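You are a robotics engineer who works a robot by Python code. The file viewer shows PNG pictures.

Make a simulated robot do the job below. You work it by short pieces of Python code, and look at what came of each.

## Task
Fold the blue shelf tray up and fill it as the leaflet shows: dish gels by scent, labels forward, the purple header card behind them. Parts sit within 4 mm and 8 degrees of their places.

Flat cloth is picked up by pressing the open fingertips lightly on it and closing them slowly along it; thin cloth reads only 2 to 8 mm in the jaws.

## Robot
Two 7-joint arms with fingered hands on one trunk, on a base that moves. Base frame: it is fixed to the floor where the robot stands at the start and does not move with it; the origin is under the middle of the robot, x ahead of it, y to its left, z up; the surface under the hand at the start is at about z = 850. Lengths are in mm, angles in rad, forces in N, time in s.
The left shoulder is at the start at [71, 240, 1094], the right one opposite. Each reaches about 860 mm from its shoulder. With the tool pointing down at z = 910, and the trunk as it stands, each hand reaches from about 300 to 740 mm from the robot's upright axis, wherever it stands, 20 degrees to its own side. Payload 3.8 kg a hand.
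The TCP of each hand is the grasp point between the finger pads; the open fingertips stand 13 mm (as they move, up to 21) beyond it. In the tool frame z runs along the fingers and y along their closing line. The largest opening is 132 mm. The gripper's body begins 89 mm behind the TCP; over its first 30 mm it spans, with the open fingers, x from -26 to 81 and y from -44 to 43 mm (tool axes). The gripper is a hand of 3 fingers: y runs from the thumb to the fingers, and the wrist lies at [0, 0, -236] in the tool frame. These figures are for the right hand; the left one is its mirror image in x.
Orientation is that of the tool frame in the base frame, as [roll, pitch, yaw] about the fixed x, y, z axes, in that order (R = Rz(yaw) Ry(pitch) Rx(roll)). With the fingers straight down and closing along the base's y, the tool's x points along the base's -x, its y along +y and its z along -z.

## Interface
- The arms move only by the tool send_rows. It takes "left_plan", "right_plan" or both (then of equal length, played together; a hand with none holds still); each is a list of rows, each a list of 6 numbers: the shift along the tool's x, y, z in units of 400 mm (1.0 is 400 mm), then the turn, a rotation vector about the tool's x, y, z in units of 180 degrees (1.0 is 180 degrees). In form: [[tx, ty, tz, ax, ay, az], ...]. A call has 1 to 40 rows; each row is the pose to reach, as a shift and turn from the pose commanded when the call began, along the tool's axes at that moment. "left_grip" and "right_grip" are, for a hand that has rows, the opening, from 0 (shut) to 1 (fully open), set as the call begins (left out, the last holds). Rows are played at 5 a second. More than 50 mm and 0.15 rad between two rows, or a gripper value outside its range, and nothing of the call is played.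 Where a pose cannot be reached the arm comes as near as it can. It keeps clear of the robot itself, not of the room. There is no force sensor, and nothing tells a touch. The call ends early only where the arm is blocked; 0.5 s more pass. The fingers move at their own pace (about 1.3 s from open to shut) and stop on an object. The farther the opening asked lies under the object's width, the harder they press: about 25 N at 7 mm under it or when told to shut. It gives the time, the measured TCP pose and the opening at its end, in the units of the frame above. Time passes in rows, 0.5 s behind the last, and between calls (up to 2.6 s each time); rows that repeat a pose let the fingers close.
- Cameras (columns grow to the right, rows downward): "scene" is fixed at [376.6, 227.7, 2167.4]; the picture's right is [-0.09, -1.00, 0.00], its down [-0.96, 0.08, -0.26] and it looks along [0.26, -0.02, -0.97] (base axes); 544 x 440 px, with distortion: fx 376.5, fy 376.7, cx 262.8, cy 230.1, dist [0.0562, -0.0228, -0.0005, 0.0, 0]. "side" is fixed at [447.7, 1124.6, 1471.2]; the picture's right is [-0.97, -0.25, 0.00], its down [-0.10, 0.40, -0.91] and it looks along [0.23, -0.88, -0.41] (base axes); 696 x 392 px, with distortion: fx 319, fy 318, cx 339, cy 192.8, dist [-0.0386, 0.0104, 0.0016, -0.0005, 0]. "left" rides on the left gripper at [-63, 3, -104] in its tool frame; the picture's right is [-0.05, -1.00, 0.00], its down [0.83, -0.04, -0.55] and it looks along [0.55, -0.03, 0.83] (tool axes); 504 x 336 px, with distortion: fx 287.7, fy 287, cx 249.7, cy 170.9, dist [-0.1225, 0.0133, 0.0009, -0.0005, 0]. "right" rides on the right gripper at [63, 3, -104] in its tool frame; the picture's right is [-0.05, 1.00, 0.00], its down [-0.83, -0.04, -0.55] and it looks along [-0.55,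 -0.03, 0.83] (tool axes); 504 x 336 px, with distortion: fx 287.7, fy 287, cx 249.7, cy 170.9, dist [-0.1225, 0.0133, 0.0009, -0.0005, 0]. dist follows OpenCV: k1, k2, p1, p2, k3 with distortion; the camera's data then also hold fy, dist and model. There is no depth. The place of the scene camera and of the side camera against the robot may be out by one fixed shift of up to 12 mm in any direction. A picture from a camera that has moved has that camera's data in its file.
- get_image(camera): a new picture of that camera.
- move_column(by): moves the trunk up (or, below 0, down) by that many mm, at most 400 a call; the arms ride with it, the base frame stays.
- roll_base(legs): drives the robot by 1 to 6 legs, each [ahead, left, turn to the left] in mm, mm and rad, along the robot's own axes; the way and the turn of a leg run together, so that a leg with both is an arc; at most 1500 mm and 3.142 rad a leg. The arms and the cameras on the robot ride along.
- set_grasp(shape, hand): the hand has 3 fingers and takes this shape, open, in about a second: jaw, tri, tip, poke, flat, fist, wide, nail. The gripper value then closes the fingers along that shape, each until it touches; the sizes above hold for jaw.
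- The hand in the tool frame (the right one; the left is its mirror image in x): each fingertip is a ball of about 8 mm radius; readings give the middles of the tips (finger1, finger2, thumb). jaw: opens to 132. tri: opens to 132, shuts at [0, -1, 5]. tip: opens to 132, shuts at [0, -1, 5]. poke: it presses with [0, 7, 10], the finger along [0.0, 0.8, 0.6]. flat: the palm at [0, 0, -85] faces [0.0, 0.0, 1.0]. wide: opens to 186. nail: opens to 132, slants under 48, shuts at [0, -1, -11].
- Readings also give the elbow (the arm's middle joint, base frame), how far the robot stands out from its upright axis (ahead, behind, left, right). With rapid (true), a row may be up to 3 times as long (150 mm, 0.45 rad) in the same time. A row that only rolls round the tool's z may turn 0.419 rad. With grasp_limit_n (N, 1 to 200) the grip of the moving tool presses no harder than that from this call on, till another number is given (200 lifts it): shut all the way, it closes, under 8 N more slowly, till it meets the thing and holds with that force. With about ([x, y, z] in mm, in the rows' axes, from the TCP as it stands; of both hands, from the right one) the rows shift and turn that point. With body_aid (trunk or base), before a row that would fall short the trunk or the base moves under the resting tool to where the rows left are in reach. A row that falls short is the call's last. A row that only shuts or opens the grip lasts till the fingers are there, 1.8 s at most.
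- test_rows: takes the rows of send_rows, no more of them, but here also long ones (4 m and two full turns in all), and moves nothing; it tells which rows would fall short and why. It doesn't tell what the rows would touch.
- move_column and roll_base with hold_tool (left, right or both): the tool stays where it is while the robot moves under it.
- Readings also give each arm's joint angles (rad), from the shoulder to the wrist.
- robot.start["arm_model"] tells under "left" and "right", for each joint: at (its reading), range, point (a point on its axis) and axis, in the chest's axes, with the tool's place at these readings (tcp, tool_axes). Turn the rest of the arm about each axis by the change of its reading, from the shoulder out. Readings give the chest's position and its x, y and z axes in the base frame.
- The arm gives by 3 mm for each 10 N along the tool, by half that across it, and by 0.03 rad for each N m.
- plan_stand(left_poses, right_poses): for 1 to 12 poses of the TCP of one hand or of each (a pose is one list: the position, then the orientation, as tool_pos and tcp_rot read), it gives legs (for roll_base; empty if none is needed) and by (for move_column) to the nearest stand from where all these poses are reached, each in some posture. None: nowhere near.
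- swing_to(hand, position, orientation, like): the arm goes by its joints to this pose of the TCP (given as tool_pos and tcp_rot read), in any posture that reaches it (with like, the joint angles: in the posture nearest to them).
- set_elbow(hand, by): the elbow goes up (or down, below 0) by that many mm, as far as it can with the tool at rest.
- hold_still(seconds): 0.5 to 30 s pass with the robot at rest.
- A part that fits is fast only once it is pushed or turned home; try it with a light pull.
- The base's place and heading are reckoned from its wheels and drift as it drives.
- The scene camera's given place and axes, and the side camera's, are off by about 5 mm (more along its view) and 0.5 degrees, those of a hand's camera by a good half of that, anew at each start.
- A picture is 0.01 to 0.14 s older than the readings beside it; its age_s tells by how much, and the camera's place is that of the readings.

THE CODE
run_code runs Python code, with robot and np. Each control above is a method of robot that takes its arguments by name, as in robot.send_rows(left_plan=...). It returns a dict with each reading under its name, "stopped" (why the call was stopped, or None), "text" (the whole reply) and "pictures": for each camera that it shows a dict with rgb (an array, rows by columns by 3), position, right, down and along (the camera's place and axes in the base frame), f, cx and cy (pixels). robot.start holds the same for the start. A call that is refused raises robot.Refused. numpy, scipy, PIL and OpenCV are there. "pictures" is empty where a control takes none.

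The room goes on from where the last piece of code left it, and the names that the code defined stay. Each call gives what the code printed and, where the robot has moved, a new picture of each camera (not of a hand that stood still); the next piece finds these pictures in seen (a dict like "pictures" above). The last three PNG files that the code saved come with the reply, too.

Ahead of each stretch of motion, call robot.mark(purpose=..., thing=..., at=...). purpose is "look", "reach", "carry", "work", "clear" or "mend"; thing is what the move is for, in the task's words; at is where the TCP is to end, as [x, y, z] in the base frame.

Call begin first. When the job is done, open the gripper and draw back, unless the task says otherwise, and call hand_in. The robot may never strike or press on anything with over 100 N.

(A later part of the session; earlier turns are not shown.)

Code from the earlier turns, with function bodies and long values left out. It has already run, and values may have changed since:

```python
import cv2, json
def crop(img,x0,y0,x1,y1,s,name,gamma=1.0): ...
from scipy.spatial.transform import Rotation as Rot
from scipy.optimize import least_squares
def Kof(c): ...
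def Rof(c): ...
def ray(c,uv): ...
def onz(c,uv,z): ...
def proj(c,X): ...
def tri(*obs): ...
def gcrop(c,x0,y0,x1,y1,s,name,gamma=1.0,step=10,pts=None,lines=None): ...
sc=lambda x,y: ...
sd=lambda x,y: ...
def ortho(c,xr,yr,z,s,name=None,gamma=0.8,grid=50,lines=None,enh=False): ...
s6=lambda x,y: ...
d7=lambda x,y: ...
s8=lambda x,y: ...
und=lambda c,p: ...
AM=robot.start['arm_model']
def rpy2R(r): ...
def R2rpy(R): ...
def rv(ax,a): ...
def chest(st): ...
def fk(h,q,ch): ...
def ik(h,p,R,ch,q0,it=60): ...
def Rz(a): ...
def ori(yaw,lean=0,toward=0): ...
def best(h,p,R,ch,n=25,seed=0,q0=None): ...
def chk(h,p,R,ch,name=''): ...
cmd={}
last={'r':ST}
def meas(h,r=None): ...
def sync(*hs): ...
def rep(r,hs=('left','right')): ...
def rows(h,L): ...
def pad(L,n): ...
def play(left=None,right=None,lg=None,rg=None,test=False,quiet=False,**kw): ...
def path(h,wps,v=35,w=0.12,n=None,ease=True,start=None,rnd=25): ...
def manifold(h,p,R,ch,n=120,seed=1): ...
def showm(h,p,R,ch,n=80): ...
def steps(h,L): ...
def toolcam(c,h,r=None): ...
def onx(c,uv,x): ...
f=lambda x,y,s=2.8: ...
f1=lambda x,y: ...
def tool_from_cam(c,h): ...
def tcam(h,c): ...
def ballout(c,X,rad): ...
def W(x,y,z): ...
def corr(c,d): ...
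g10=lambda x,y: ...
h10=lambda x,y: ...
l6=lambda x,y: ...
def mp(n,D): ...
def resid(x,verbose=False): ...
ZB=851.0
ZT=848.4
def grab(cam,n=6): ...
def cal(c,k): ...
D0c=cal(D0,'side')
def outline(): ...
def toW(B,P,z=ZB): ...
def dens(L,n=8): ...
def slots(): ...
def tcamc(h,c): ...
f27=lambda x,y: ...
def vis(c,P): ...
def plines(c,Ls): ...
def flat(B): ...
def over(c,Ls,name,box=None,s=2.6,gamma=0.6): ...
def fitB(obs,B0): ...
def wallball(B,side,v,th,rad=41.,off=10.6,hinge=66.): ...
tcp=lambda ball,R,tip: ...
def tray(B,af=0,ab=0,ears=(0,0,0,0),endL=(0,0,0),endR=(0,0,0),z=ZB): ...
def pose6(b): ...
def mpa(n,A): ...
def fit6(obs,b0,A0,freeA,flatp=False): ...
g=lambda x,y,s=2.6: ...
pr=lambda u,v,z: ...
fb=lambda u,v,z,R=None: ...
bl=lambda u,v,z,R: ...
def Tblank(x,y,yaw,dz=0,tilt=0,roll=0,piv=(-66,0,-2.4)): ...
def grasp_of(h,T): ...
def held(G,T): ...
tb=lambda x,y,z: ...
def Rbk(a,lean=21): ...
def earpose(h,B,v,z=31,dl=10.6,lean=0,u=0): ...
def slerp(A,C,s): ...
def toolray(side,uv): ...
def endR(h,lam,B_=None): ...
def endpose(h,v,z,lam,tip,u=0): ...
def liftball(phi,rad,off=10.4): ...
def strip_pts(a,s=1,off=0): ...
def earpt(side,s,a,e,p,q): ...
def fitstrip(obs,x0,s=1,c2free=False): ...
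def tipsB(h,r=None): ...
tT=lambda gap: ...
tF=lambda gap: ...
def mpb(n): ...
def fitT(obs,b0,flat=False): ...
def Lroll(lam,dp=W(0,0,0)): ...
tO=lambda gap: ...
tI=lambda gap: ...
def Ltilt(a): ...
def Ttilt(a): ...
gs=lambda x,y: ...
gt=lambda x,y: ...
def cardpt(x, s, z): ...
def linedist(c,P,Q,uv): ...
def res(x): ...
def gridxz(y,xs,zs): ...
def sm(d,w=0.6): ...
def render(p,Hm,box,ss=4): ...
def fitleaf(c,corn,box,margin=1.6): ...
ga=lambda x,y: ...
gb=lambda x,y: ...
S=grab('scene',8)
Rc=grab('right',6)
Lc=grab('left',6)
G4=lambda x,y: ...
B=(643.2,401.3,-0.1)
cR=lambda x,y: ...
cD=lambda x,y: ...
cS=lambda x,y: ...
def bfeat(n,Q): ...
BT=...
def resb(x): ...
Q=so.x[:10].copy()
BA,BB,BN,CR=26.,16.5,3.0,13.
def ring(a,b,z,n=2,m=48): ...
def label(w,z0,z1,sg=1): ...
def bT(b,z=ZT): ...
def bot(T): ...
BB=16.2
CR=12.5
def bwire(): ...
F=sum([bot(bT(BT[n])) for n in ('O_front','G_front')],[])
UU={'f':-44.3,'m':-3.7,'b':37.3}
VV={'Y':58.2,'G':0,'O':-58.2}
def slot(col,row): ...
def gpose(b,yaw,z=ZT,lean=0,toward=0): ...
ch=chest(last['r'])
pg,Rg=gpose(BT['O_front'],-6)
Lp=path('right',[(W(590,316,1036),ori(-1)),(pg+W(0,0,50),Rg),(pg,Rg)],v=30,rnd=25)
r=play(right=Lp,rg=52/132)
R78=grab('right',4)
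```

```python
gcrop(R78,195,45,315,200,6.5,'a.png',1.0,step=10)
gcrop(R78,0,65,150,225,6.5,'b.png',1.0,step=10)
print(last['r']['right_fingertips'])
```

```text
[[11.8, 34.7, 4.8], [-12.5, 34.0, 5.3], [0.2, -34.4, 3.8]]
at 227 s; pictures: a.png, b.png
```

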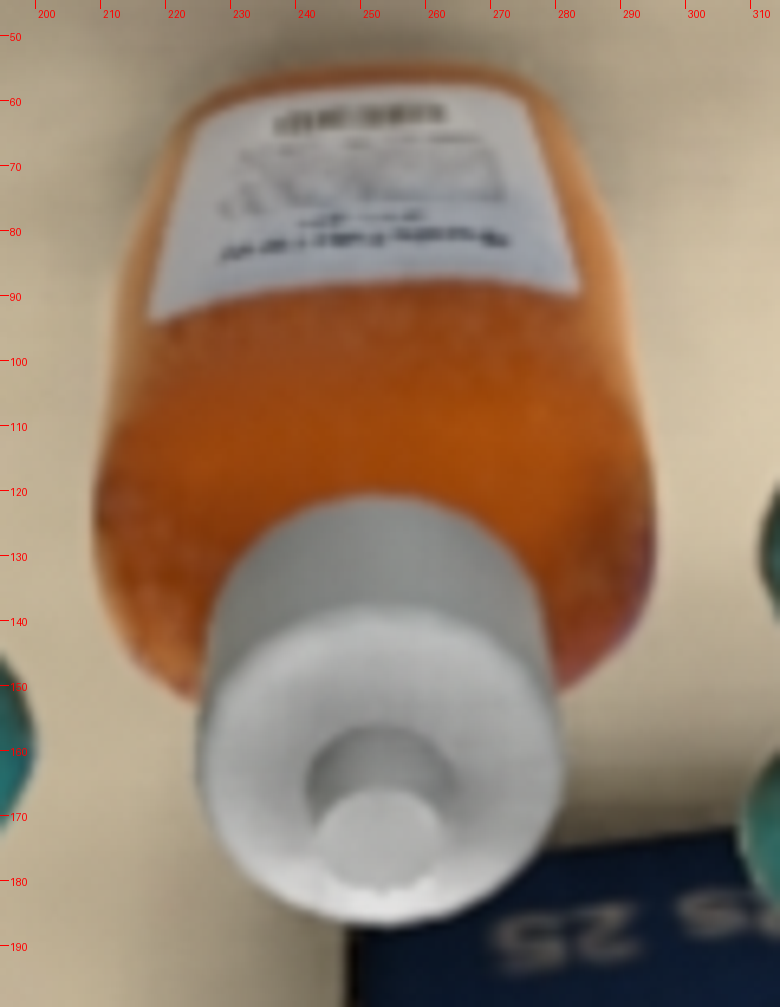

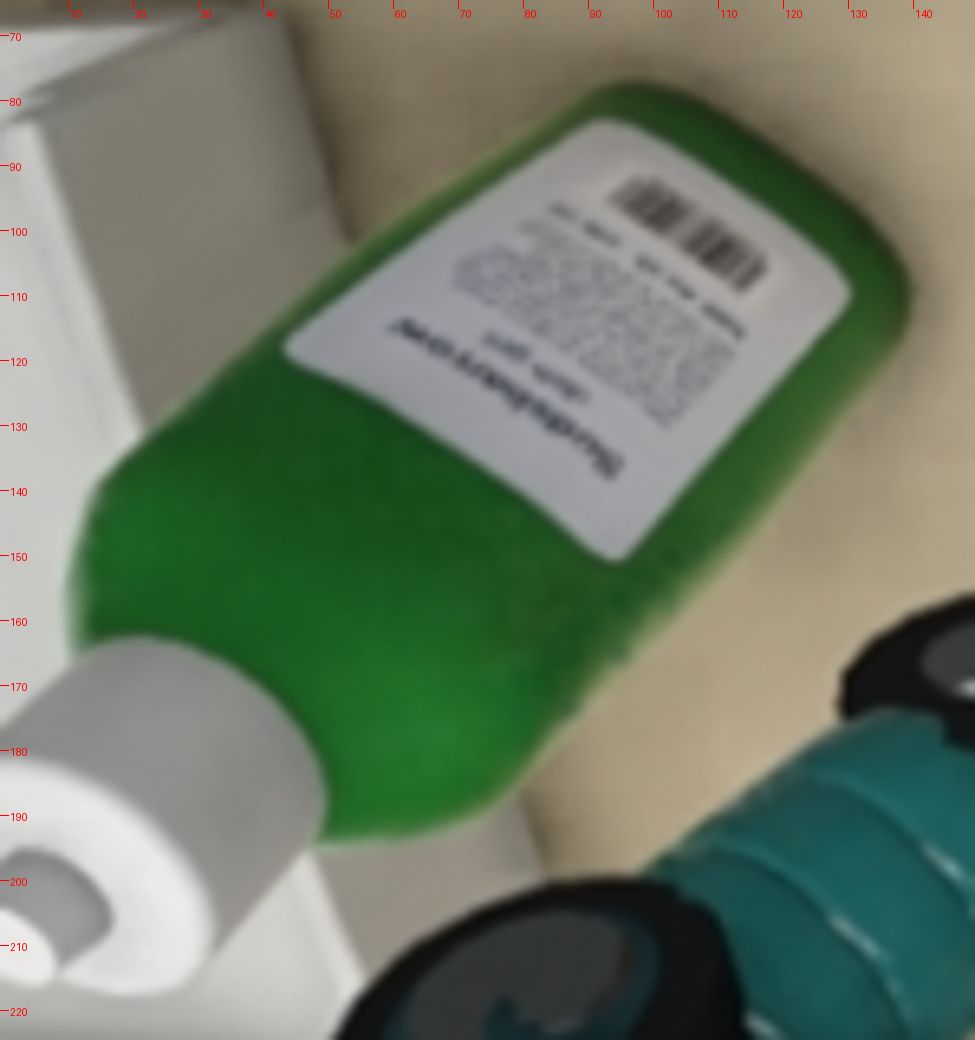

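```python
from scipy.ndimage import map_coordinates
# model: front label (w,z0,z1,zband), back label (w,z0,z1), half depth, corner drop, cap r, cap top, nozzle r, nozzle top, base a,b
MP=dict(fw=18.2,fz0=34.7,fz1=101.2,fzm=83.2,bw=18.4,bz0=19.4,bz1=89.3,hd=16.6,dr=2.1,cr=12.2,hc=141.7,nr=4.0,hn=149.8,a=25.4,b=16.0,zb=2.5)
def lab_pts(M,sg,w,y,z): return np.c_[sg*(M['hd']-M['dr']*abs(y/w)**3),y,z]
def curves(M,sg,facing):
    w,z0,z1=(M['fw'],M['fz0'],M['fz1']) if sg>0 else (M['bw'],M['bz0'],M['bz1'])
    y=np.linspace(-w+1.5,w-1.5,16); z=np.linspace(z0+4,z1-4,12); o=np.ones
    C=[lab_pts(M,sg,w,y,z0*o(16)),lab_pts(M,sg,w,y,z1*o(16)),lab_pts(M,sg,w,-w*o(12),z),lab_pts(M,sg,w,w*o(12),z)]
    if sg>0: C.append(lab_pts(M,sg,w,y,M['fzm']*o(16)))
    t=facing+np.linspace(-1.25,1.25,20); c,s=np.cos(t),np.sin(t)
    C.append(np.c_[M['b']*np.sign(c)*abs(c)**(2/3),M['a']*np.sign(s)*abs(s)**(2/3),M['zb']*o(20)])
    C.append(ring(M['cr'],M['cr'],M['hc'],2,28)); 
    return C
def Tof(x): return (np.array(x[:3],float),Rot.from_rotvec(np.radians([x[4],x[5],0])).as_matrix()@Rz(x[3]))
def edges(c,T,M,rad,skip=None):
    img=cv2.GaussianBlur(c['rgb'].astype('f4'),(0,0),0.7); cl=T[1].T@(c['position']-T[0]); sg=1 if cl[0]>0 else -1; fa=np.arctan2(cl[1]*0.7,cl[0])
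    out=[]; ts=np.arange(-rad,rad+.01,0.25)
    for k,C in enumerate(curves(M,sg,fa)):
        uv=proj(c,T[0]+C@T[1].T); tg=np.gradient(uv,axis=0); nn=np.c_[-tg[:,1],tg[:,0]]; nn/=np.linalg.norm(nn,axis=1)[:,None]+1e-9
        for i in range(len(C)):
            if not(3<uv[i,0]<c['rgb'].shape[1]-4 and 3<uv[i,1]<c['rgb'].shape[0]-4): continue
            p=uv[i]+ts[:,None]*nn[i]; v=np.stack([map_coordinates(img[...,j],[p[:,1],p[:,0]],order=1) for j in range(3)],1)
            teal=((v[:,1]>v[:,0]*1.35)&(v[:,2]>v[:,0]*1.3)&(v[:,2]>0.8*v[:,1])).any()
            gm=np.linalg.norm(np.gradient(v,axis=0),axis=1)*4*np.exp(-.5*(ts/rad/1.1)**2); j=gm.argmax()
            if teal or gm[j]<9 or j in(0,len(ts)-1): continue
            out.append((k,i,p[j],nn[i]))
    return sg,fa,out
def eres(c,T,M,E):
    sg,fa,o=E; U=[proj(c,T[0]+C@T[1].T) for C in curves(M,sg,fa)]
    return np.array([(U[k][i]-p)@n for k,i,p,n in o])
def fitbot(cams,x0,sig=(50,50,.01,50,.01,.01),rads=(7,4,2.5,2),M=None,show=True):
    M=M or MP; x0=np.array(x0,float); x=x0.copy()
    for rad in rads:
        Es=[edges(c,Tof(x),M,rad) for c in cams]
        f=lambda x:np.r_[np.concatenate([eres(c,Tof(x),M,E) for c,E in zip(cams,Es)]),(x-x0)/np.array(sig)]
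        s=least_squares(f,x,loss='soft_l1',f_scale=0.6); x=s.x
    if show: print('bottle',np.round(x,1).tolist(),'n',len(s.fun)-6,'mad %.2f'%np.median(abs(s.fun[:-6])))
    return x
def bshow(c,x,name,s=5,pad_=22,extra=[]):
    T=Tof(x); sg,fa,o=edges(c,T,MP,2); Ls=[T[0]+C@T[1].T for C in curves(MP,sg,fa)+[ring(4,4,MP['hn'])]]
    uv=np.vstack([proj(c,L) for L in Ls]); a=np.maximum(uv.min(0)-pad_,0).astype(int); b=np.minimum(uv.max(0)+pad_,c['rgb'].shape[1::-1]).astype(int)
    gcrop(c,a[0],a[1],b[0],b[1],s,name,0.9,step=20,lines=[proj(c,L) for L in Ls]+plines(c,extra))
xO=fitbot([R78],[470,322,ZT,-6,0,0]); xG=fitbot([R78],[472.5,194,ZT,-46,0,0])
bshow(R78,xO,'a.png'); bshow(R78,xG,'b.png')
```

```text
bottle [469.2, 321.4, 848.4, -5.6, 0.0, -0.0] n 102 mad 0.54
bottle [470.5, 193.6, 848.4, -51.1, 0.0, 0.0] n 93 mad 0.48
at 227 s; pictures: a.png, b.png
```

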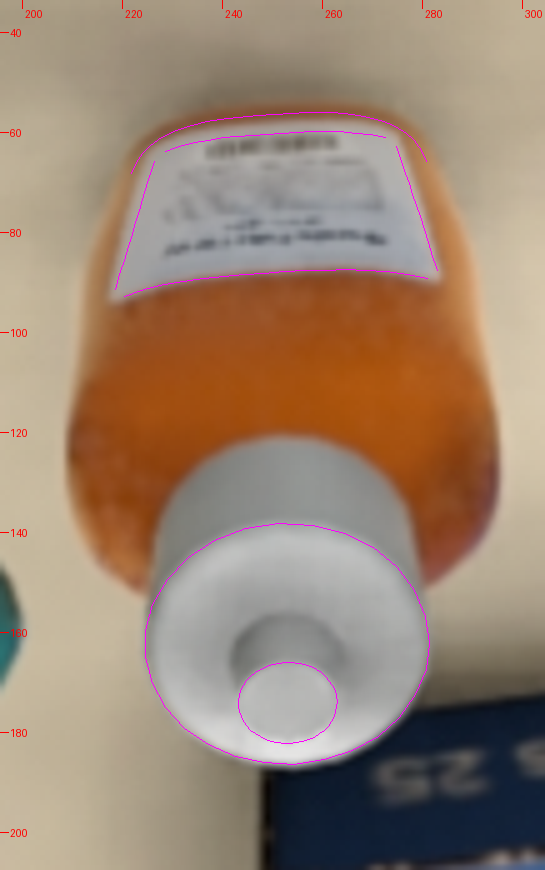

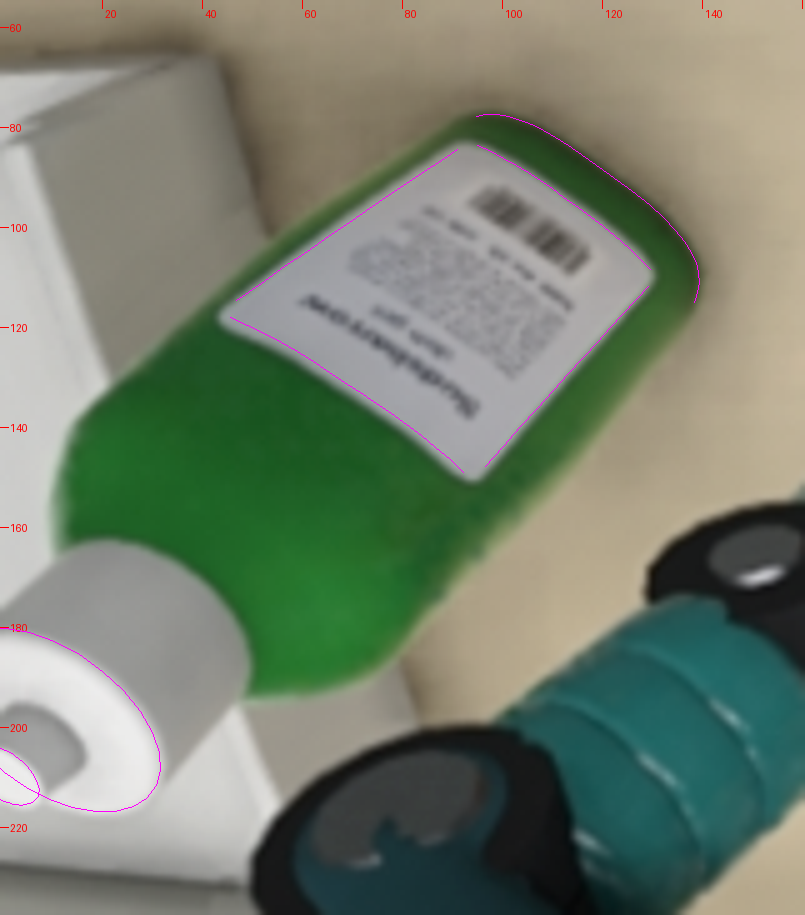

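```python
MP.update(tp=0.0,tw=0.0)
def lab_pts(M,sg,w,y,z): return np.c_[sg*(M['hd']+M['tp']*(60-z)/40-M['dr']*abs(y/w)**3),y*(1+M['tw']*(60-z)/40/18),z]
data=[[[R78],xO],[[R78],xG],[[Rc],np.array([812.1,333.6,ZT,193.8,0,0])]]
keys=list(MP); sigs=dict(nr=.01,hn=.01,hc=1,zb=1.5,fz0=2,fz1=2,fzm=2,bz0=3,bz1=2)
for rad in (3.5,2.5,2,2):
    Es=[[edges(c,Tof(x),MP,rad) for c in cams] for cams,x in data]; m0=np.array([MP[k] for k in keys])
    def f(v):
        M=dict(zip(keys,v[:len(keys)])); e=[]
        for i,(cams,x) in enumerate(data):
            a=v[len(keys)+3*i:][:3]; T=Tof([a[0],a[1],ZT,a[2],0,0]); e+=[eres(c,T,M,E) for c,E in zip(cams,Es[i])]
        return np.r_[np.concatenate(e),(v[:len(keys)]-m0)/np.array([sigs.get(k,1.) for k in keys])]
    s=least_squares(f,np.r_[m0,np.concatenate([x[[0,1,3]] for _,x in data])],loss='soft_l1',f_scale=0.5)
    MP=dict(zip(keys,s.x))
    for i in range(len(data)): data[i][1][[0,1,3]]=s.x[len(keys)+3*i:][:3]
print({k:round(v,1) for k,v in MP.items()},[np.round(x,1).tolist() for _,x in data],np.median(abs(s.fun)))
bshow(R78,data[0][1],'a.png'); bshow(R78,data[1][1],'b.png'); bshow(Rc,data[2][1],'c.png')
p,R=meas('right'); print('cap in tool',R.T@(W(xO[0],xO[1],ZT+133.5)-p))
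```

```text
{'fw': np.float64(19.4), 'fz0': np.float64(35.8), 'fz1': np.float64(101.8), 'fzm': np.float64(82.3), 'bw': np.float64(19.0), 'bz0': np.float64(22.6), 'bz1': np.float64(91.5), 'hd': np.float64(18.1), 'dr': np.float64(2.8), 'cr': np.float64(12.1), 'hc': np.float64(141.8), 'nr': np.float64(4.0), 'hn': np.float64(149.8), 'a': np.float64(24.4), 'b': np.float64(14.2), 'zb': np.float64(-1.9), 'tp': np.float64(1.1), 'tw': np.float64(0.1)} [[469.2, 321.2, 848.4, -5.2, 0.0, -0.0], [470.7, 193.7, 848.4, -50.3, 0.0, 0.0], [812.3, 334.0, 848.4, 195.3, 0.0, 0.0]] 0.05230113250655731
cap in tool [ 2.5 -1.5  4.4]
at 227 s; pictures: a.png, b.png, c.png
```

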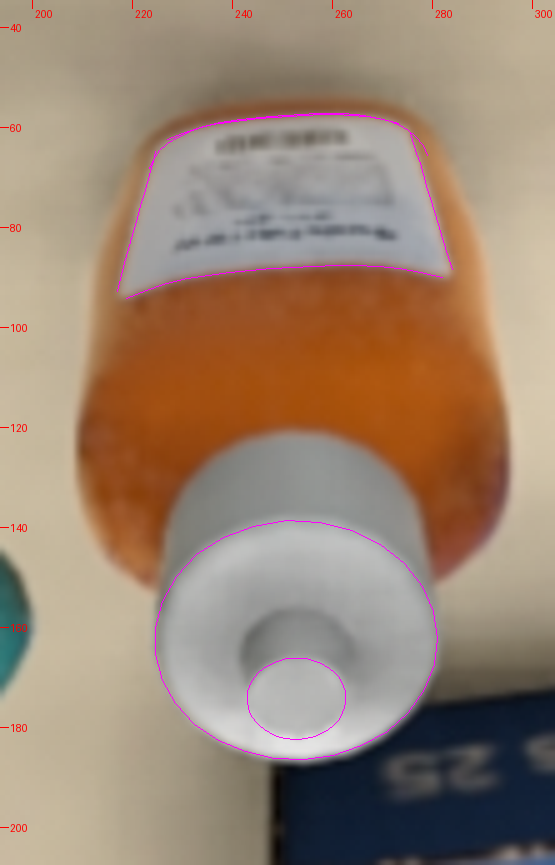

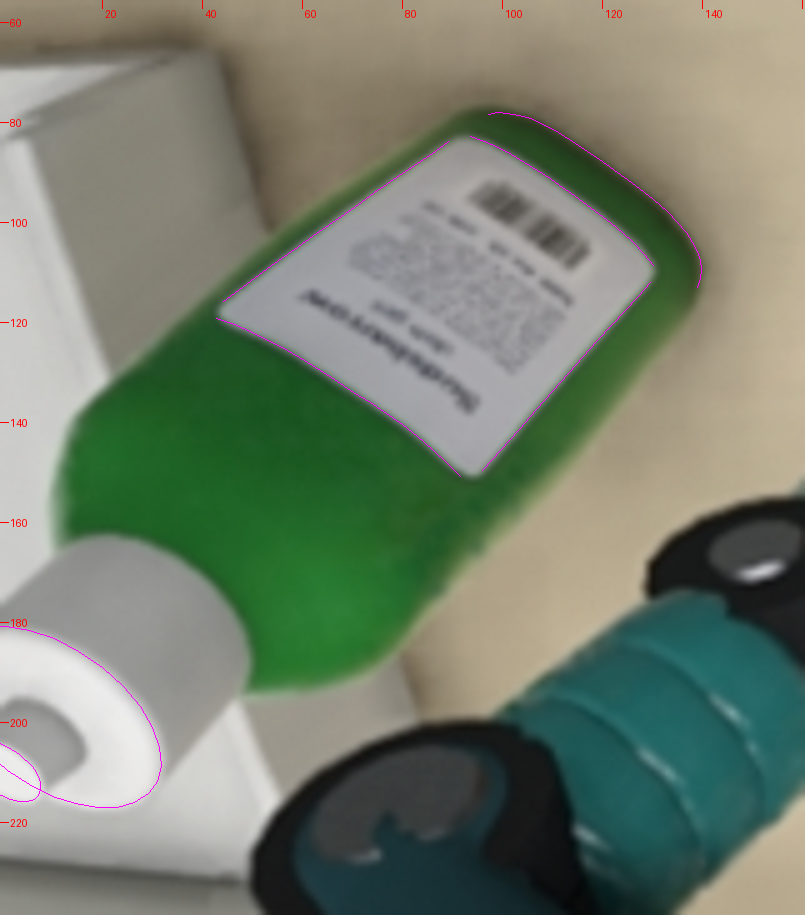

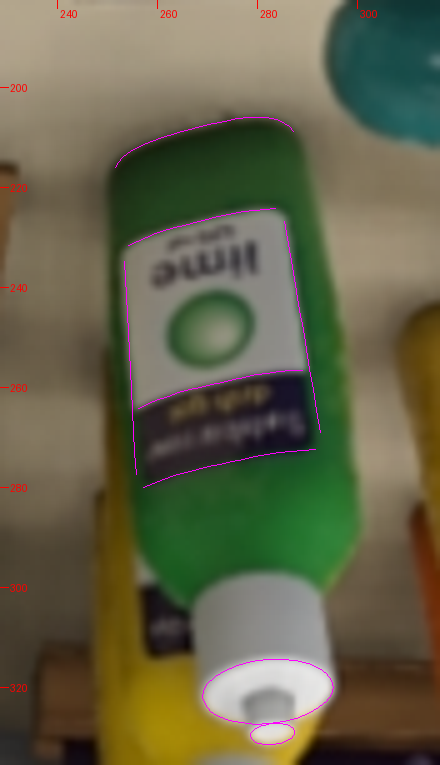

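```python
_edges=edges
def edges(c,T,M,rad):
    sg,fa,o=_edges(c,T,M,rad); cl=T[1].T@(c['position']-T[0]); steep=np.degrees(np.arctan2(np.hypot(cl[0],cl[1]),cl[2]))<22
    kb=5 if sg>0 else 4
    return sg,fa,[e for e in o if not(steep and e[0]==kb)]
MP.update(a=25.,b=16.5,zb=2.)
for rad in (2.5,2,2):
    Es=[[edges(c,Tof(x),MP,rad) for c in cams] for cams,x in data]; m0=np.array([MP[k] for k in keys])
    s=least_squares(f,np.r_[m0,np.concatenate([x[[0,1,3]] for _,x in data])],loss='soft_l1',f_scale=0.5)
    MP=dict(zip(keys,s.x))
    for i in range(len(data)): data[i][1][[0,1,3]]=s.x[len(keys)+3*i:][:3]
print({k:float(round(v,1)) for k,v in MP.items()},[np.round(x,1).tolist() for _,x in data],np.median(abs(s.fun)))
def balls(h,c):
    p,R=meas(h); out=[]
    for t in last['r'][h+'_fingertips']:
        X=p+R@np.array(t); d=X-c['position']; d/=np.linalg.norm(d); e1=np.cross(d,c['down']); e1/=np.linalg.norm(e1); e2=np.cross(d,e1)
        out.append(np.array([X+8*(np.cos(a)*e1+np.sin(a)*e2) for a in np.linspace(0,6.283,25)]))
    return out
gcrop(R78,150,100,370,210,5.5,'a.png',0.8,lines=[proj(R78,L) for L in balls('right',R78)])
```

```text
{'fw': 19.4, 'fz0': 35.9, 'fz1': 102.0, 'fzm': 82.4, 'bw': 19.1, 'bz0': 22.1, 'bz1': 91.1, 'hd': 18.0, 'dr': 2.9, 'cr': 12.1, 'hc': 141.7, 'nr': 4.0, 'hn': 149.8, 'a': 25.5, 'b': 16.4, 'zb': 1.4, 'tp': 1.1, 'tw': 0.1} [[469.3, 321.3, 848.4, -4.7, 0.0, -0.0], [470.9, 193.5, 848.4, -49.8, 0.0, 0.0], [812.0, 334.0, 848.4, 195.7, 0.0, 0.0]] 0.03775555864759191
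at 227 s; pictures: a.png
```

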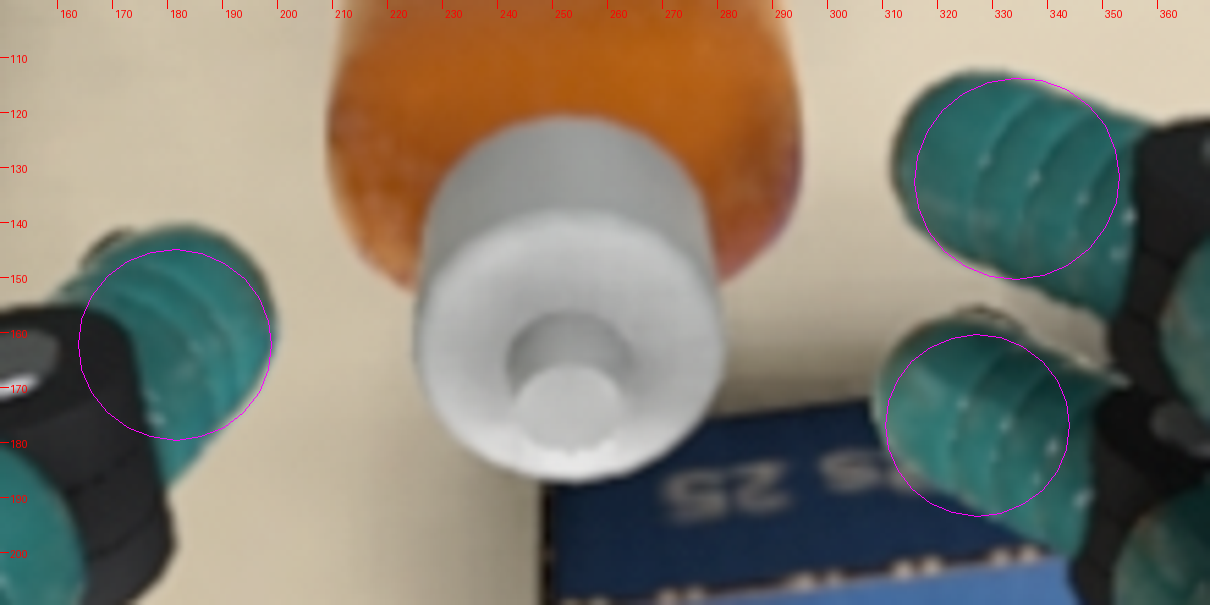

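```python
xO,xG=data[0][1].copy(),data[1][1].copy()
p,R=cmd['right']; p1=p+R@W(1.5,-2.2,0)
play(right=[(p1,R)],rg=34/132,quiet=True)
r=play(right=[(p1,R)]*2,rg=0,grasp_limit_n=15)
print(r['right_fingertips'])
R79=grab('right',4)
x=fitbot([R79],xO,sig=(50,50,.01,50,5,5)); bshow(R79,x,'a.png',pad_=50)
```

```text
t 228.9 stopped None
  right [470.8 320.  984.8] err [ 2.6  0.4 -1.6] rot [-0.1  0.  -0.3] gap 17.5 q [2.08, 1.43, -1.23, 2.32, 1.97, -1.58, -0.09] elb [386.7, 31.8, 1207.1]
[[11.7, 17.3, 4.8], [-10.9, 16.3, 4.9], [-0.1, -16.5, 4.4]]
bottle [468.6, 322.2, 848.4, -4.7, -0.6, -0.3] n 74 mad 0.24
at 229 s; pictures: scene, right, side, a.png
```

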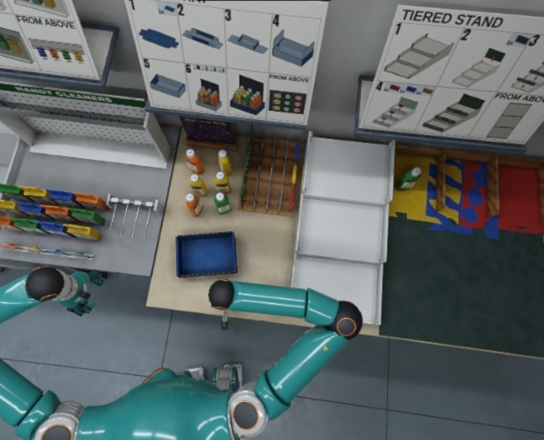

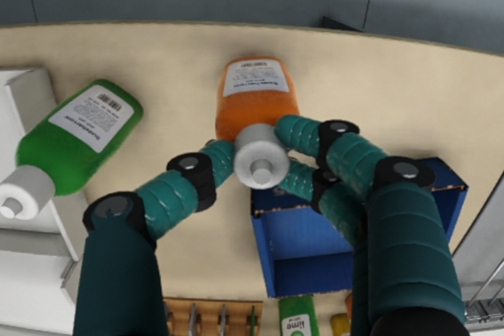

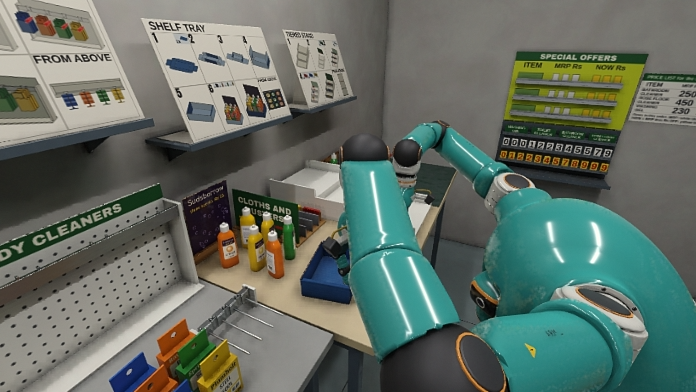

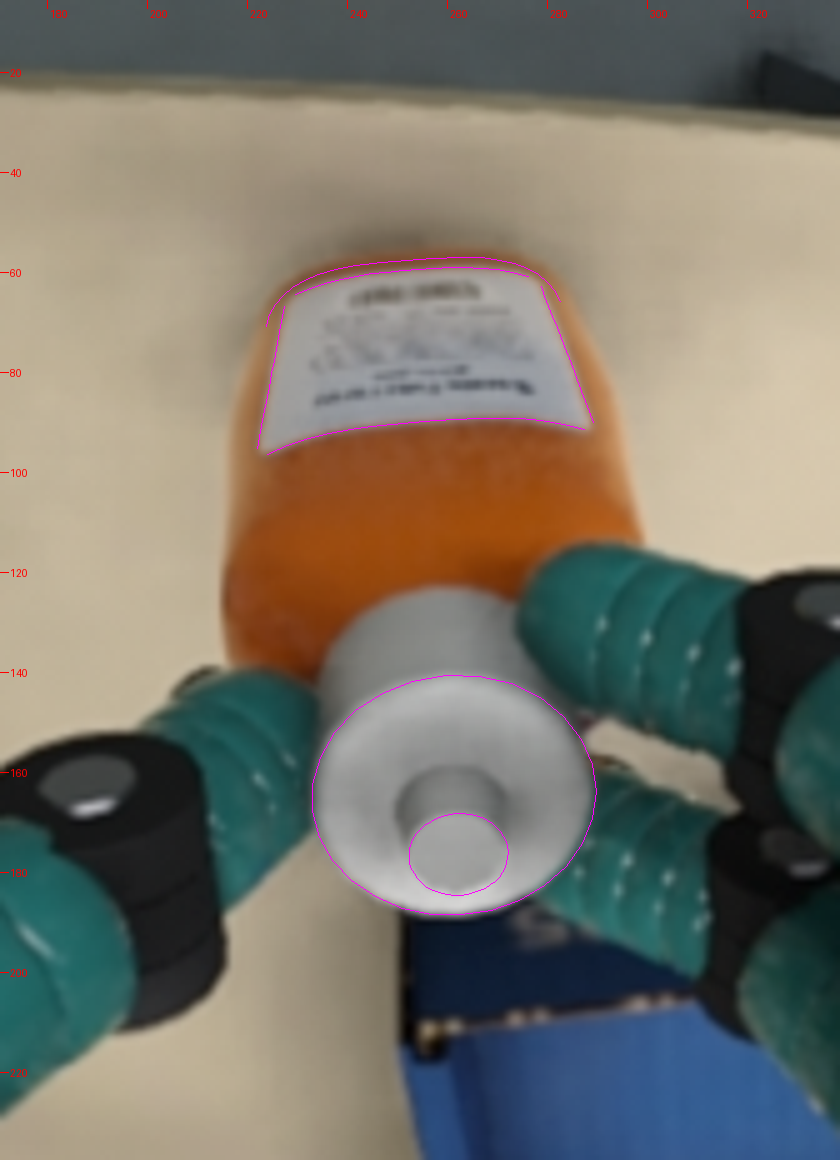

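```python
def inhand(h,x):
    p,R=meas(h); T=Tof(x); return (R.T@(T[0]-p),R.T@T[1])
def toolfor(Gb,pos,az):
    R=Rz(az)@Gb[1].T; return (np.array(pos,float)-R@Gb[0],R)
def xof(h,Gb):
    p,R=meas(h); Rb=R@Gb[1]; az=np.degrees(np.arctan2(Rb[1,0],Rb[0,0])); rvv=np.degrees(Rot.from_matrix(Rb@Rz(az).T).as_rotvec())
    return np.r_[p+R@Gb[0],az,rvv[:2]]
def ss_(s,a,b): t=np.clip((s-a)/(b-a),0,1); return t*t*(3-2*t)
def trap(s,a,b,e=0.15):
    t=np.clip((s-a)/(b-a),0,1); v=1/(1-e)
    return v*t*t/(2*e) if t<e else (1-v*(1-t)**2/(2*e) if t>1-e else v*(t-e/2))
def turnpath(h,end,dyaw,n,zs,xy=(0.15,1),rot=(0.04,1)):
    """to pose end, turning by about dyaw deg round the vertical; zs: function s->z"""
    p0,R0=cmd[h]; p1,R1=end; Rrest=Rz(-dyaw)@R1; L=[]
    for s in np.arange(1,n+1)/n:
        a=trap(s,*rot); b=ss_(s,*xy); p=p0+b*(p1-p0); p[2]=zs(s); L.append((p,Rz(dyaw*a)@slerp(R0,Rrest,a)))
    return L
Gb=inhand('right',x); print(np.round(Gb[0],1))
tgt=slot('O','f'); end=toolfor(Gb,tgt+W(0,0,66),180+B[2]); z0=cmd['right'][0][2]
robot.mark(purpose='carry',thing='orange dish gel',at=toolfor(Gb,tgt,180)[0].tolist())
Lp=turnpath('right',end,-175.4,27,lambda s:z0+(end[0][2]-z0)*ss_(s,0,0.35),xy=(0.2,1),rot=(0.04,1))
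print(steps('right',Lp)); t=play(right=Lp,test=True)
```

```text
[  2.4   2.2 136.4]
(np.float64(10.563864874557908), 0.1391980619090431)
every row is in reach
right fingertips at the last pose, as now bent (base frame): [[608.0, 329.0, 1049.0], [584.0, 331.0, 1049.0], [597.0, 362.0, 1050.0]]
at 229 s; pictures: scene, side
```

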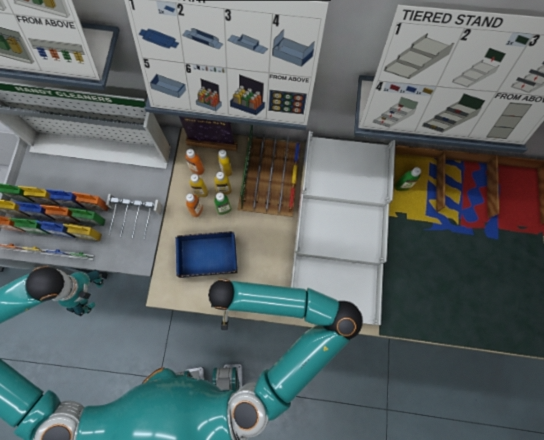

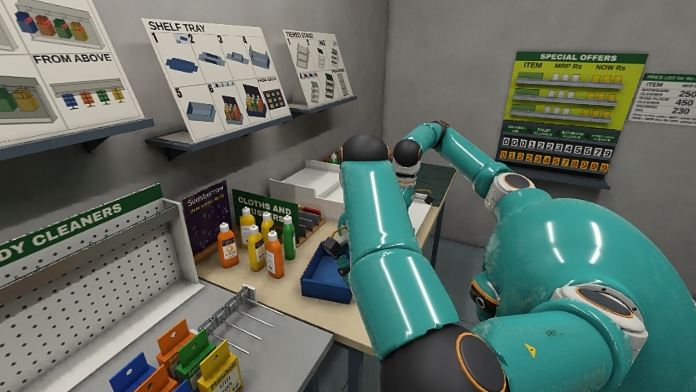

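```python
Lp=turnpath('right',end,-175.4,26,lambda s:z0+(end[0][2]-z0)*ss_(s,0,0.3),xy=(0.15,1),rot=(0.04,1))
print(steps('right',Lp)); r=play(right=Lp)
R80=grab('right',4)
x=fitbot([R80],xof('right',Gb),sig=(50,50,.5,50,5,5)); print('slot',tgt)
def trayL(B): 
    Ls=[[(66,-89.4,0),(66,89.4,0),(-66,89.4,0),(-66,-89.4,0),(66,-89.4,0)],[(67.7,-91.2,53),(67.7,91.2,53),(-67.7,91.2,53),(-67.7,-91.2,53),(67.7,-91.2,53)],[(64,-99,54),(-64,-99,54)],[(64,99,54),(-64,99,54)]]
    return [toW(B,L) for L in Ls]
over(R80,trayL(B)+bot(Tof(x))[:1],'a.png'); bshow(R80,x,'b.png',pad_=40)
```

```text
(np.float64(12.66979846973162), 0.1445518334046161)
t 234.4 stopped None
  right [ 597.6  346.1 1052.7] err [ 2.  -0.6 -0.7] rot [-0.   0.  -0.1] gap 16.8 q [2.41, 1.19, -1.58, 1.74, 2.04, -1.61, 2.64] elb [420.9, 102.8, 1266.3]
bottle [600.8, 344.6, 916.4, 179.5, 0.9, -0.8] n 76 mad 0.21
slot [598.8 343.2 851. ]
at 234 s; pictures: scene, right, side, a.png, b.png
```

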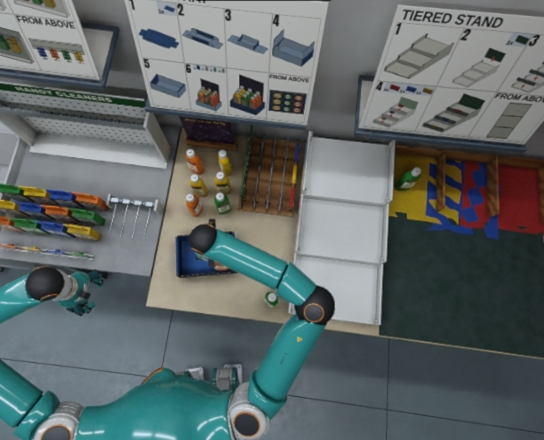

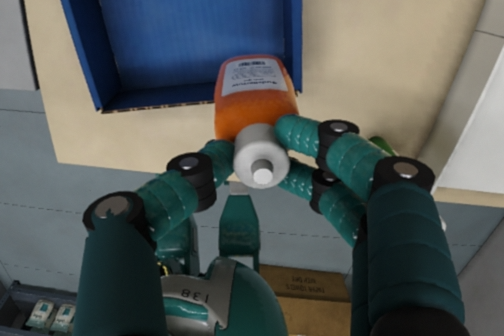

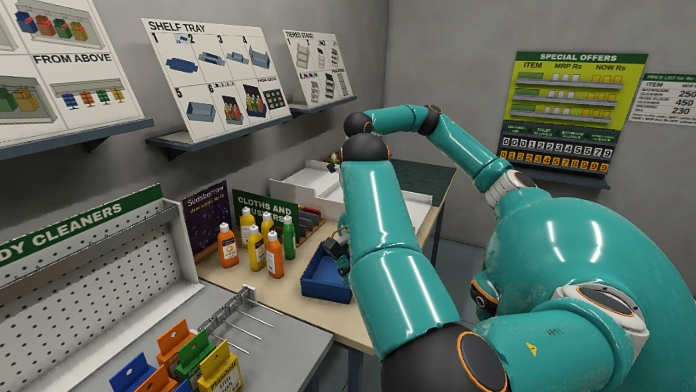

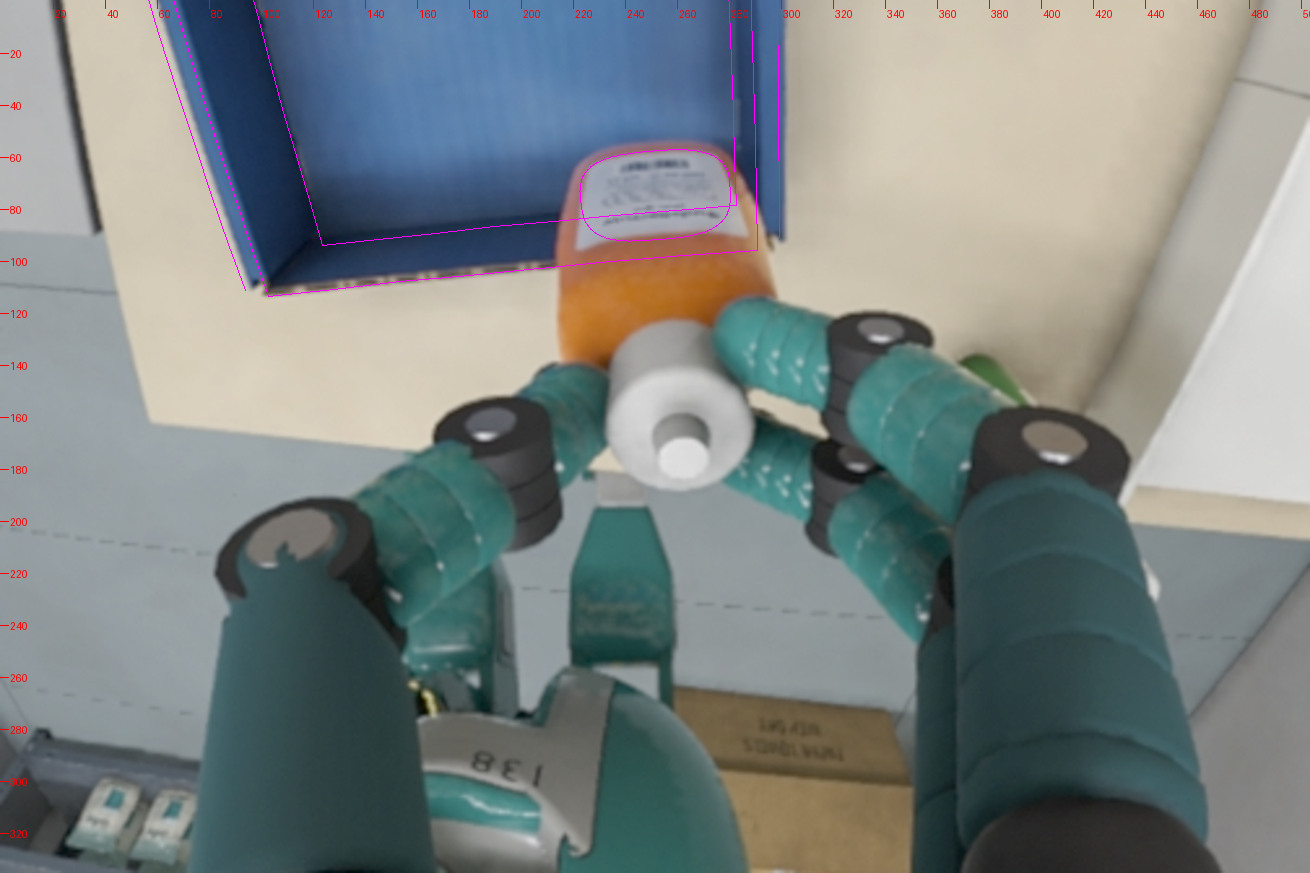

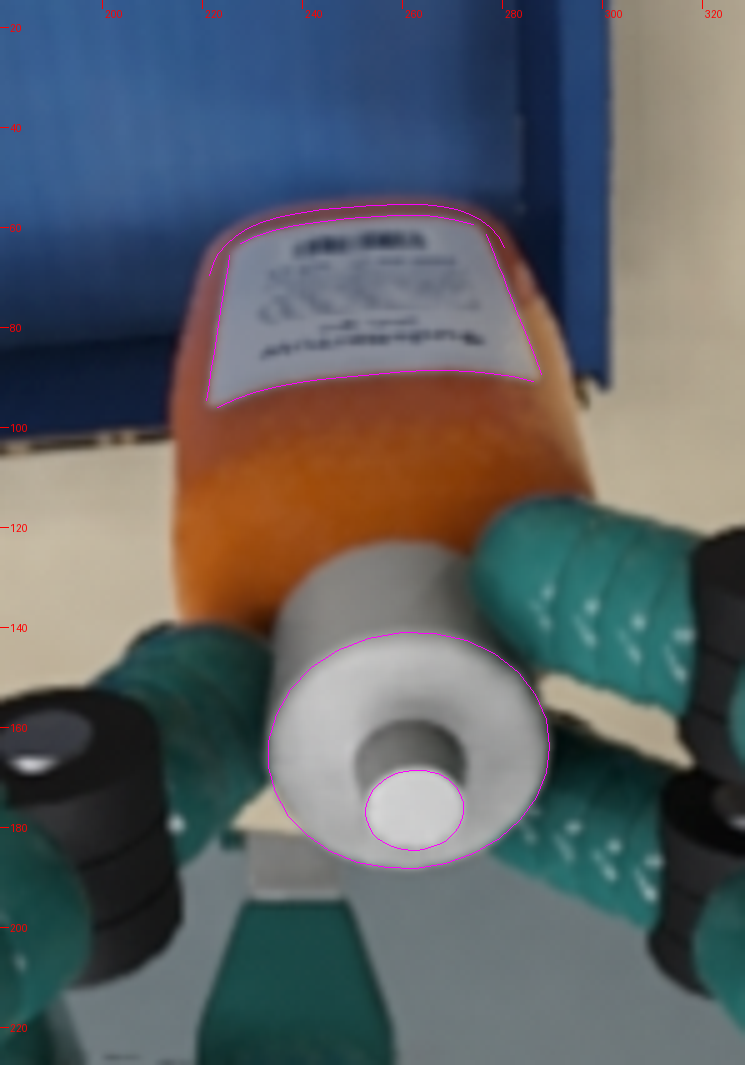

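```python
TD=dict(fu=66.,fv=89.9,wi=67.9,wo=71.3,si=91.2,so=99.1,hw=52.,hs=54.)
def tcurves(cl,M=TD):
    u=np.linspace(-58,58,20); v=np.linspace(-84,84,28); o=np.ones; C=[]
    for s in (1,-1):
        if s*cl[0]<M['fu']-8: C.append(np.c_[s*M['fu']*o(28),v,0*v])
        if s*cl[1]<M['fv']-8: C.append(np.c_[u,s*M['fv']*o(20),0*u])
        C+=[np.c_[u,s*M['si']*o(20),M['hs']*o(20)],np.c_[u,s*M['so']*o(20),M['hs']*o(20)]]
        C.append(np.c_[s*(M['wi'] if s*cl[0]<M['fu'] else M['wo'])*o(28),v,M['hw']*o(28)])
    return C
def fittray(c,b0,rads=(6,3.5,2),name=None,show=True):
    img=cv2.GaussianBlur(c['rgb'].astype('f4'),(0,0),0.7); b=np.array(b0,float); cl=Rz(-b[2])@(c['position']-W(b[0],b[1],ZB)); C=tcurves(cl)
    for rad in rads:
        ts=np.arange(-rad,rad+.01,0.25); o=[]
        for k,L in enumerate(C):
            uv=proj(c,toW(b,L)); tg=np.gradient(uv,axis=0); nn=np.c_[-tg[:,1],tg[:,0]]; nn/=np.linalg.norm(nn,axis=1)[:,None]+1e-9
            ok=((toW(b,L)-c['position'])@c['along']>0.55*np.linalg.norm(toW(b,L)-c['position'],axis=1))
            for i in range(len(L)):
                if not(ok[i] and 3<uv[i,0]<c['rgb'].shape[1]-4 and 3<uv[i,1]<c['rgb'].shape[0]-4): continue
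                p=uv[i]+ts[:,None]*nn[i]; v=np.stack([map_coordinates(img[...,j],[p[:,1],p[:,0]],order=1) for j in range(3)],1)
                blue=(v[:,2]>v[:,1]*1.22)&(v[:,2]>v[:,0]*1.6)
                bad=((v[:,1]>v[:,0]*1.3)&(v[:,1]>v[:,2]*0.97))|((v[:,0]>v[:,2]*2)&(v[:,0]>70))
                if not blue.any() or bad.any(): continue
                lv=np.log(v+15); gm=np.linalg.norm(np.gradient(lv,axis=0),axis=1)*4*np.exp(-.5*(ts/rad/1.0)**2); j=gm.argmax()
                if gm[j]<0.05 or j in(0,len(ts)-1): continue
                o.append((k,i,p[j],nn[i]))
        def f(b):
            U=[proj(c,toW(b,L)) for L in C]; return np.r_[[(U[k][i]-p)@n for k,i,p,n in o],(b-b0)/10]
        s=least_squares(f,b,loss='soft_l1',f_scale=0.7); b=s.x
    ks=np.array([e[0] for e in o])
    if show: print('tray',np.round(b,1).tolist(),'n',len(o),{int(k):(int((ks==k).sum()),round(float(np.median(s.fun[:-3][ks==k])),1)) for k in set(ks)})
    if name: over(c,[toW(b,L) for L in C],name)
    return b
b1=fittray(Rc,B); b2=fittray(R78,B); b3=fittray(R80,B,name='a.png'); b4=fittray(Lc,B)
```

```text
tray [643.1, 401.3, -0.3] n 123 {0: (8, 0.2), 1: (20, 1.0), 2: (20, -0.0), 3: (20, -0.8), 4: (15, -0.1), 5: (20, 0.2), 6: (20, -0.3)}
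tray [641.3, 400.5, 0.1] n 94 {0: (22, 0.2), 4: (11, 0.5), 5: (11, -0.0), 6: (20, 0.1), 7: (20, -0.0), 8: (10, -0.9)}
tray [646.3, 399.0, -0.6] n 109 {1: (14, 0.7), 2: (15, -0.2), 3: (15, -0.7), 5: (16, -0.2), 6: (10, 0.2), 7: (11, 0.6), 8: (11, 0.3), 9: (17, 0.3)}
tray [640.4, 402.4, -0.6] n 88 {0: (22, 0.3), 1: (16, -0.6), 2: (17, 0.4), 3: (25, -0.2), 5: (4, -0.6), 6: (4, 0.8)}
at 234 s; pictures: a.png
```

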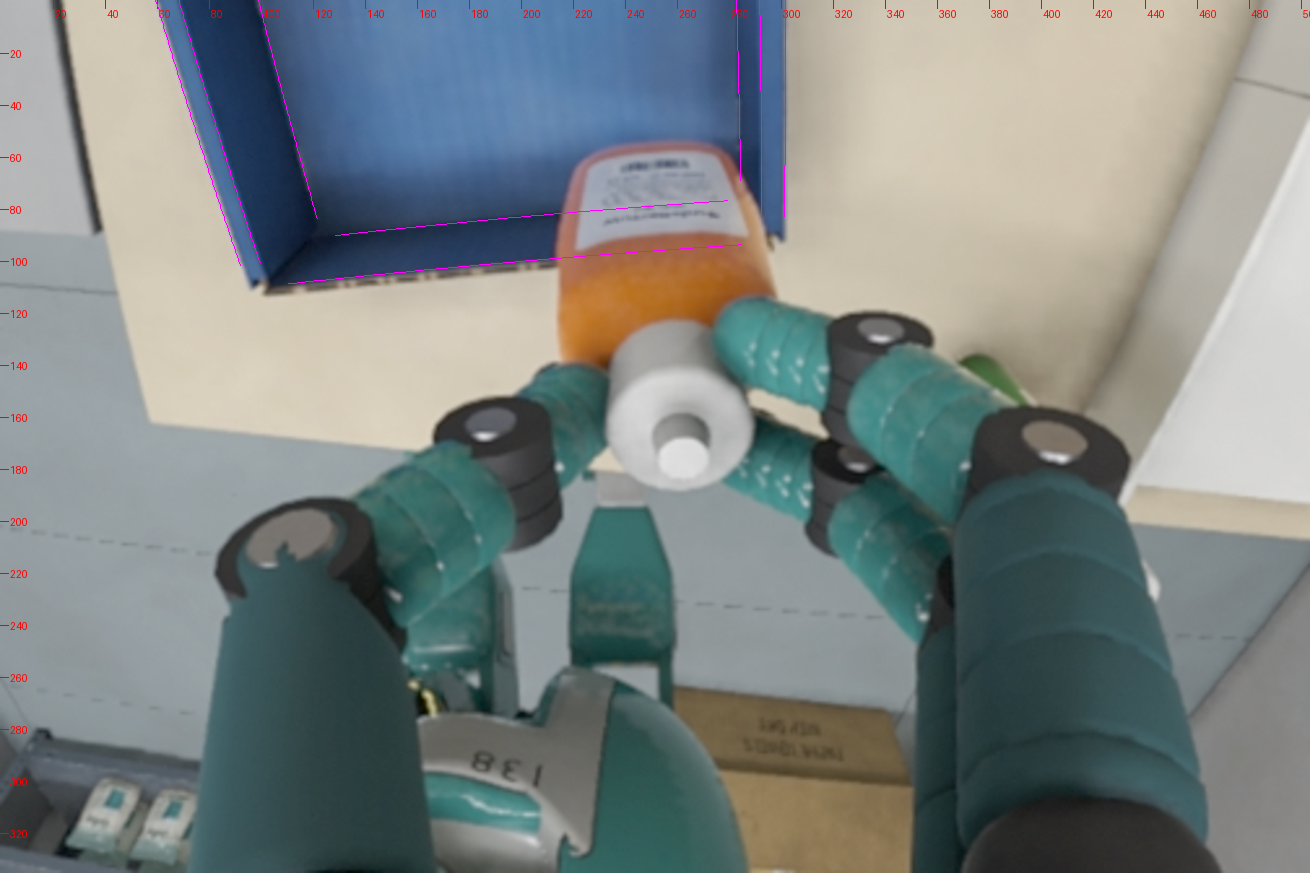

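```python
def lower(h,x,bt,col,row,dz=-0.3,du=0,dv=0):
    Gb=inhand(h,x); pos=toW(bt,(UU[row]+du,VV[col]+dv,dz)); pd,Rd=toolfor(Gb,pos,180+bt[2]); pm,Rm=meas(h); pc,Rc_=cmd[h]
    pe=pc+(pd-pm); Re=Rd@Rm.T@Rc_; H=pc[2]-pe[2]; L=[]
    print('shift',np.round(pe-pc,1),'turn',np.round(np.degrees(Rot.from_matrix(Re@Rc_.T).as_rotvec()),1))
    for f_,a in ((0.06,0.7),(0.2,1),(0.42,1),(0.64,1),(0.82,1),(0.94,1),(1,1)):
        p=pc+a*(pe-pc); p[2]=pc[2]-f_*H; L.append((p,slerp(Rc_,Re,a)))
    return L,Gb
Lp,Gb=lower('right',x,b3,'O','f')
r=play(right=Lp)
R81=grab('right',4)
x=fitbot([R81],xof('right',Gb),sig=(50,50,.5,50,5,5)); bt=fittray(R81,b3,name='a.png')
def rel(x,bt): 
    q=Rz(-bt[2])@(x[:3]-W(bt[0],bt[1],ZB)); return np.round(np.r_[q,(x[3]-bt[2])%360-180],1)
print('in tray',rel(x,bt))
```

```text
shift [  2.5  -1.2 -65.7] turn [-0.9  0.8 -0.1]
t 236.1 stopped None
  right [599.4 345.9 988.6] err [1.3 0.4 0.9] rot [ 0.3 -0.1 -0. ] gap 16.7 q [2.3, 1.18, -1.62, 1.81, 1.96, -1.5, 2.68] elb [435.9, 102.4, 1237.0]
bottle [600.7, 342.6, 852.2, 179.3, 0.3, 0.3] n 73 mad 0.03
tray [646.1, 399.2, -0.5] n 116 {1: (15, 1.0), 2: (16, -0.1), 3: (16, -0.7), 5: (17, -0.5), 6: (10, -0.1), 7: (12, 0.1), 8: (12, -0.1), 9: (18, 0.4)}
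in tray [-45.  -57.    1.2  -0.2]
at 236 s; pictures: scene, right, side, a.png
```

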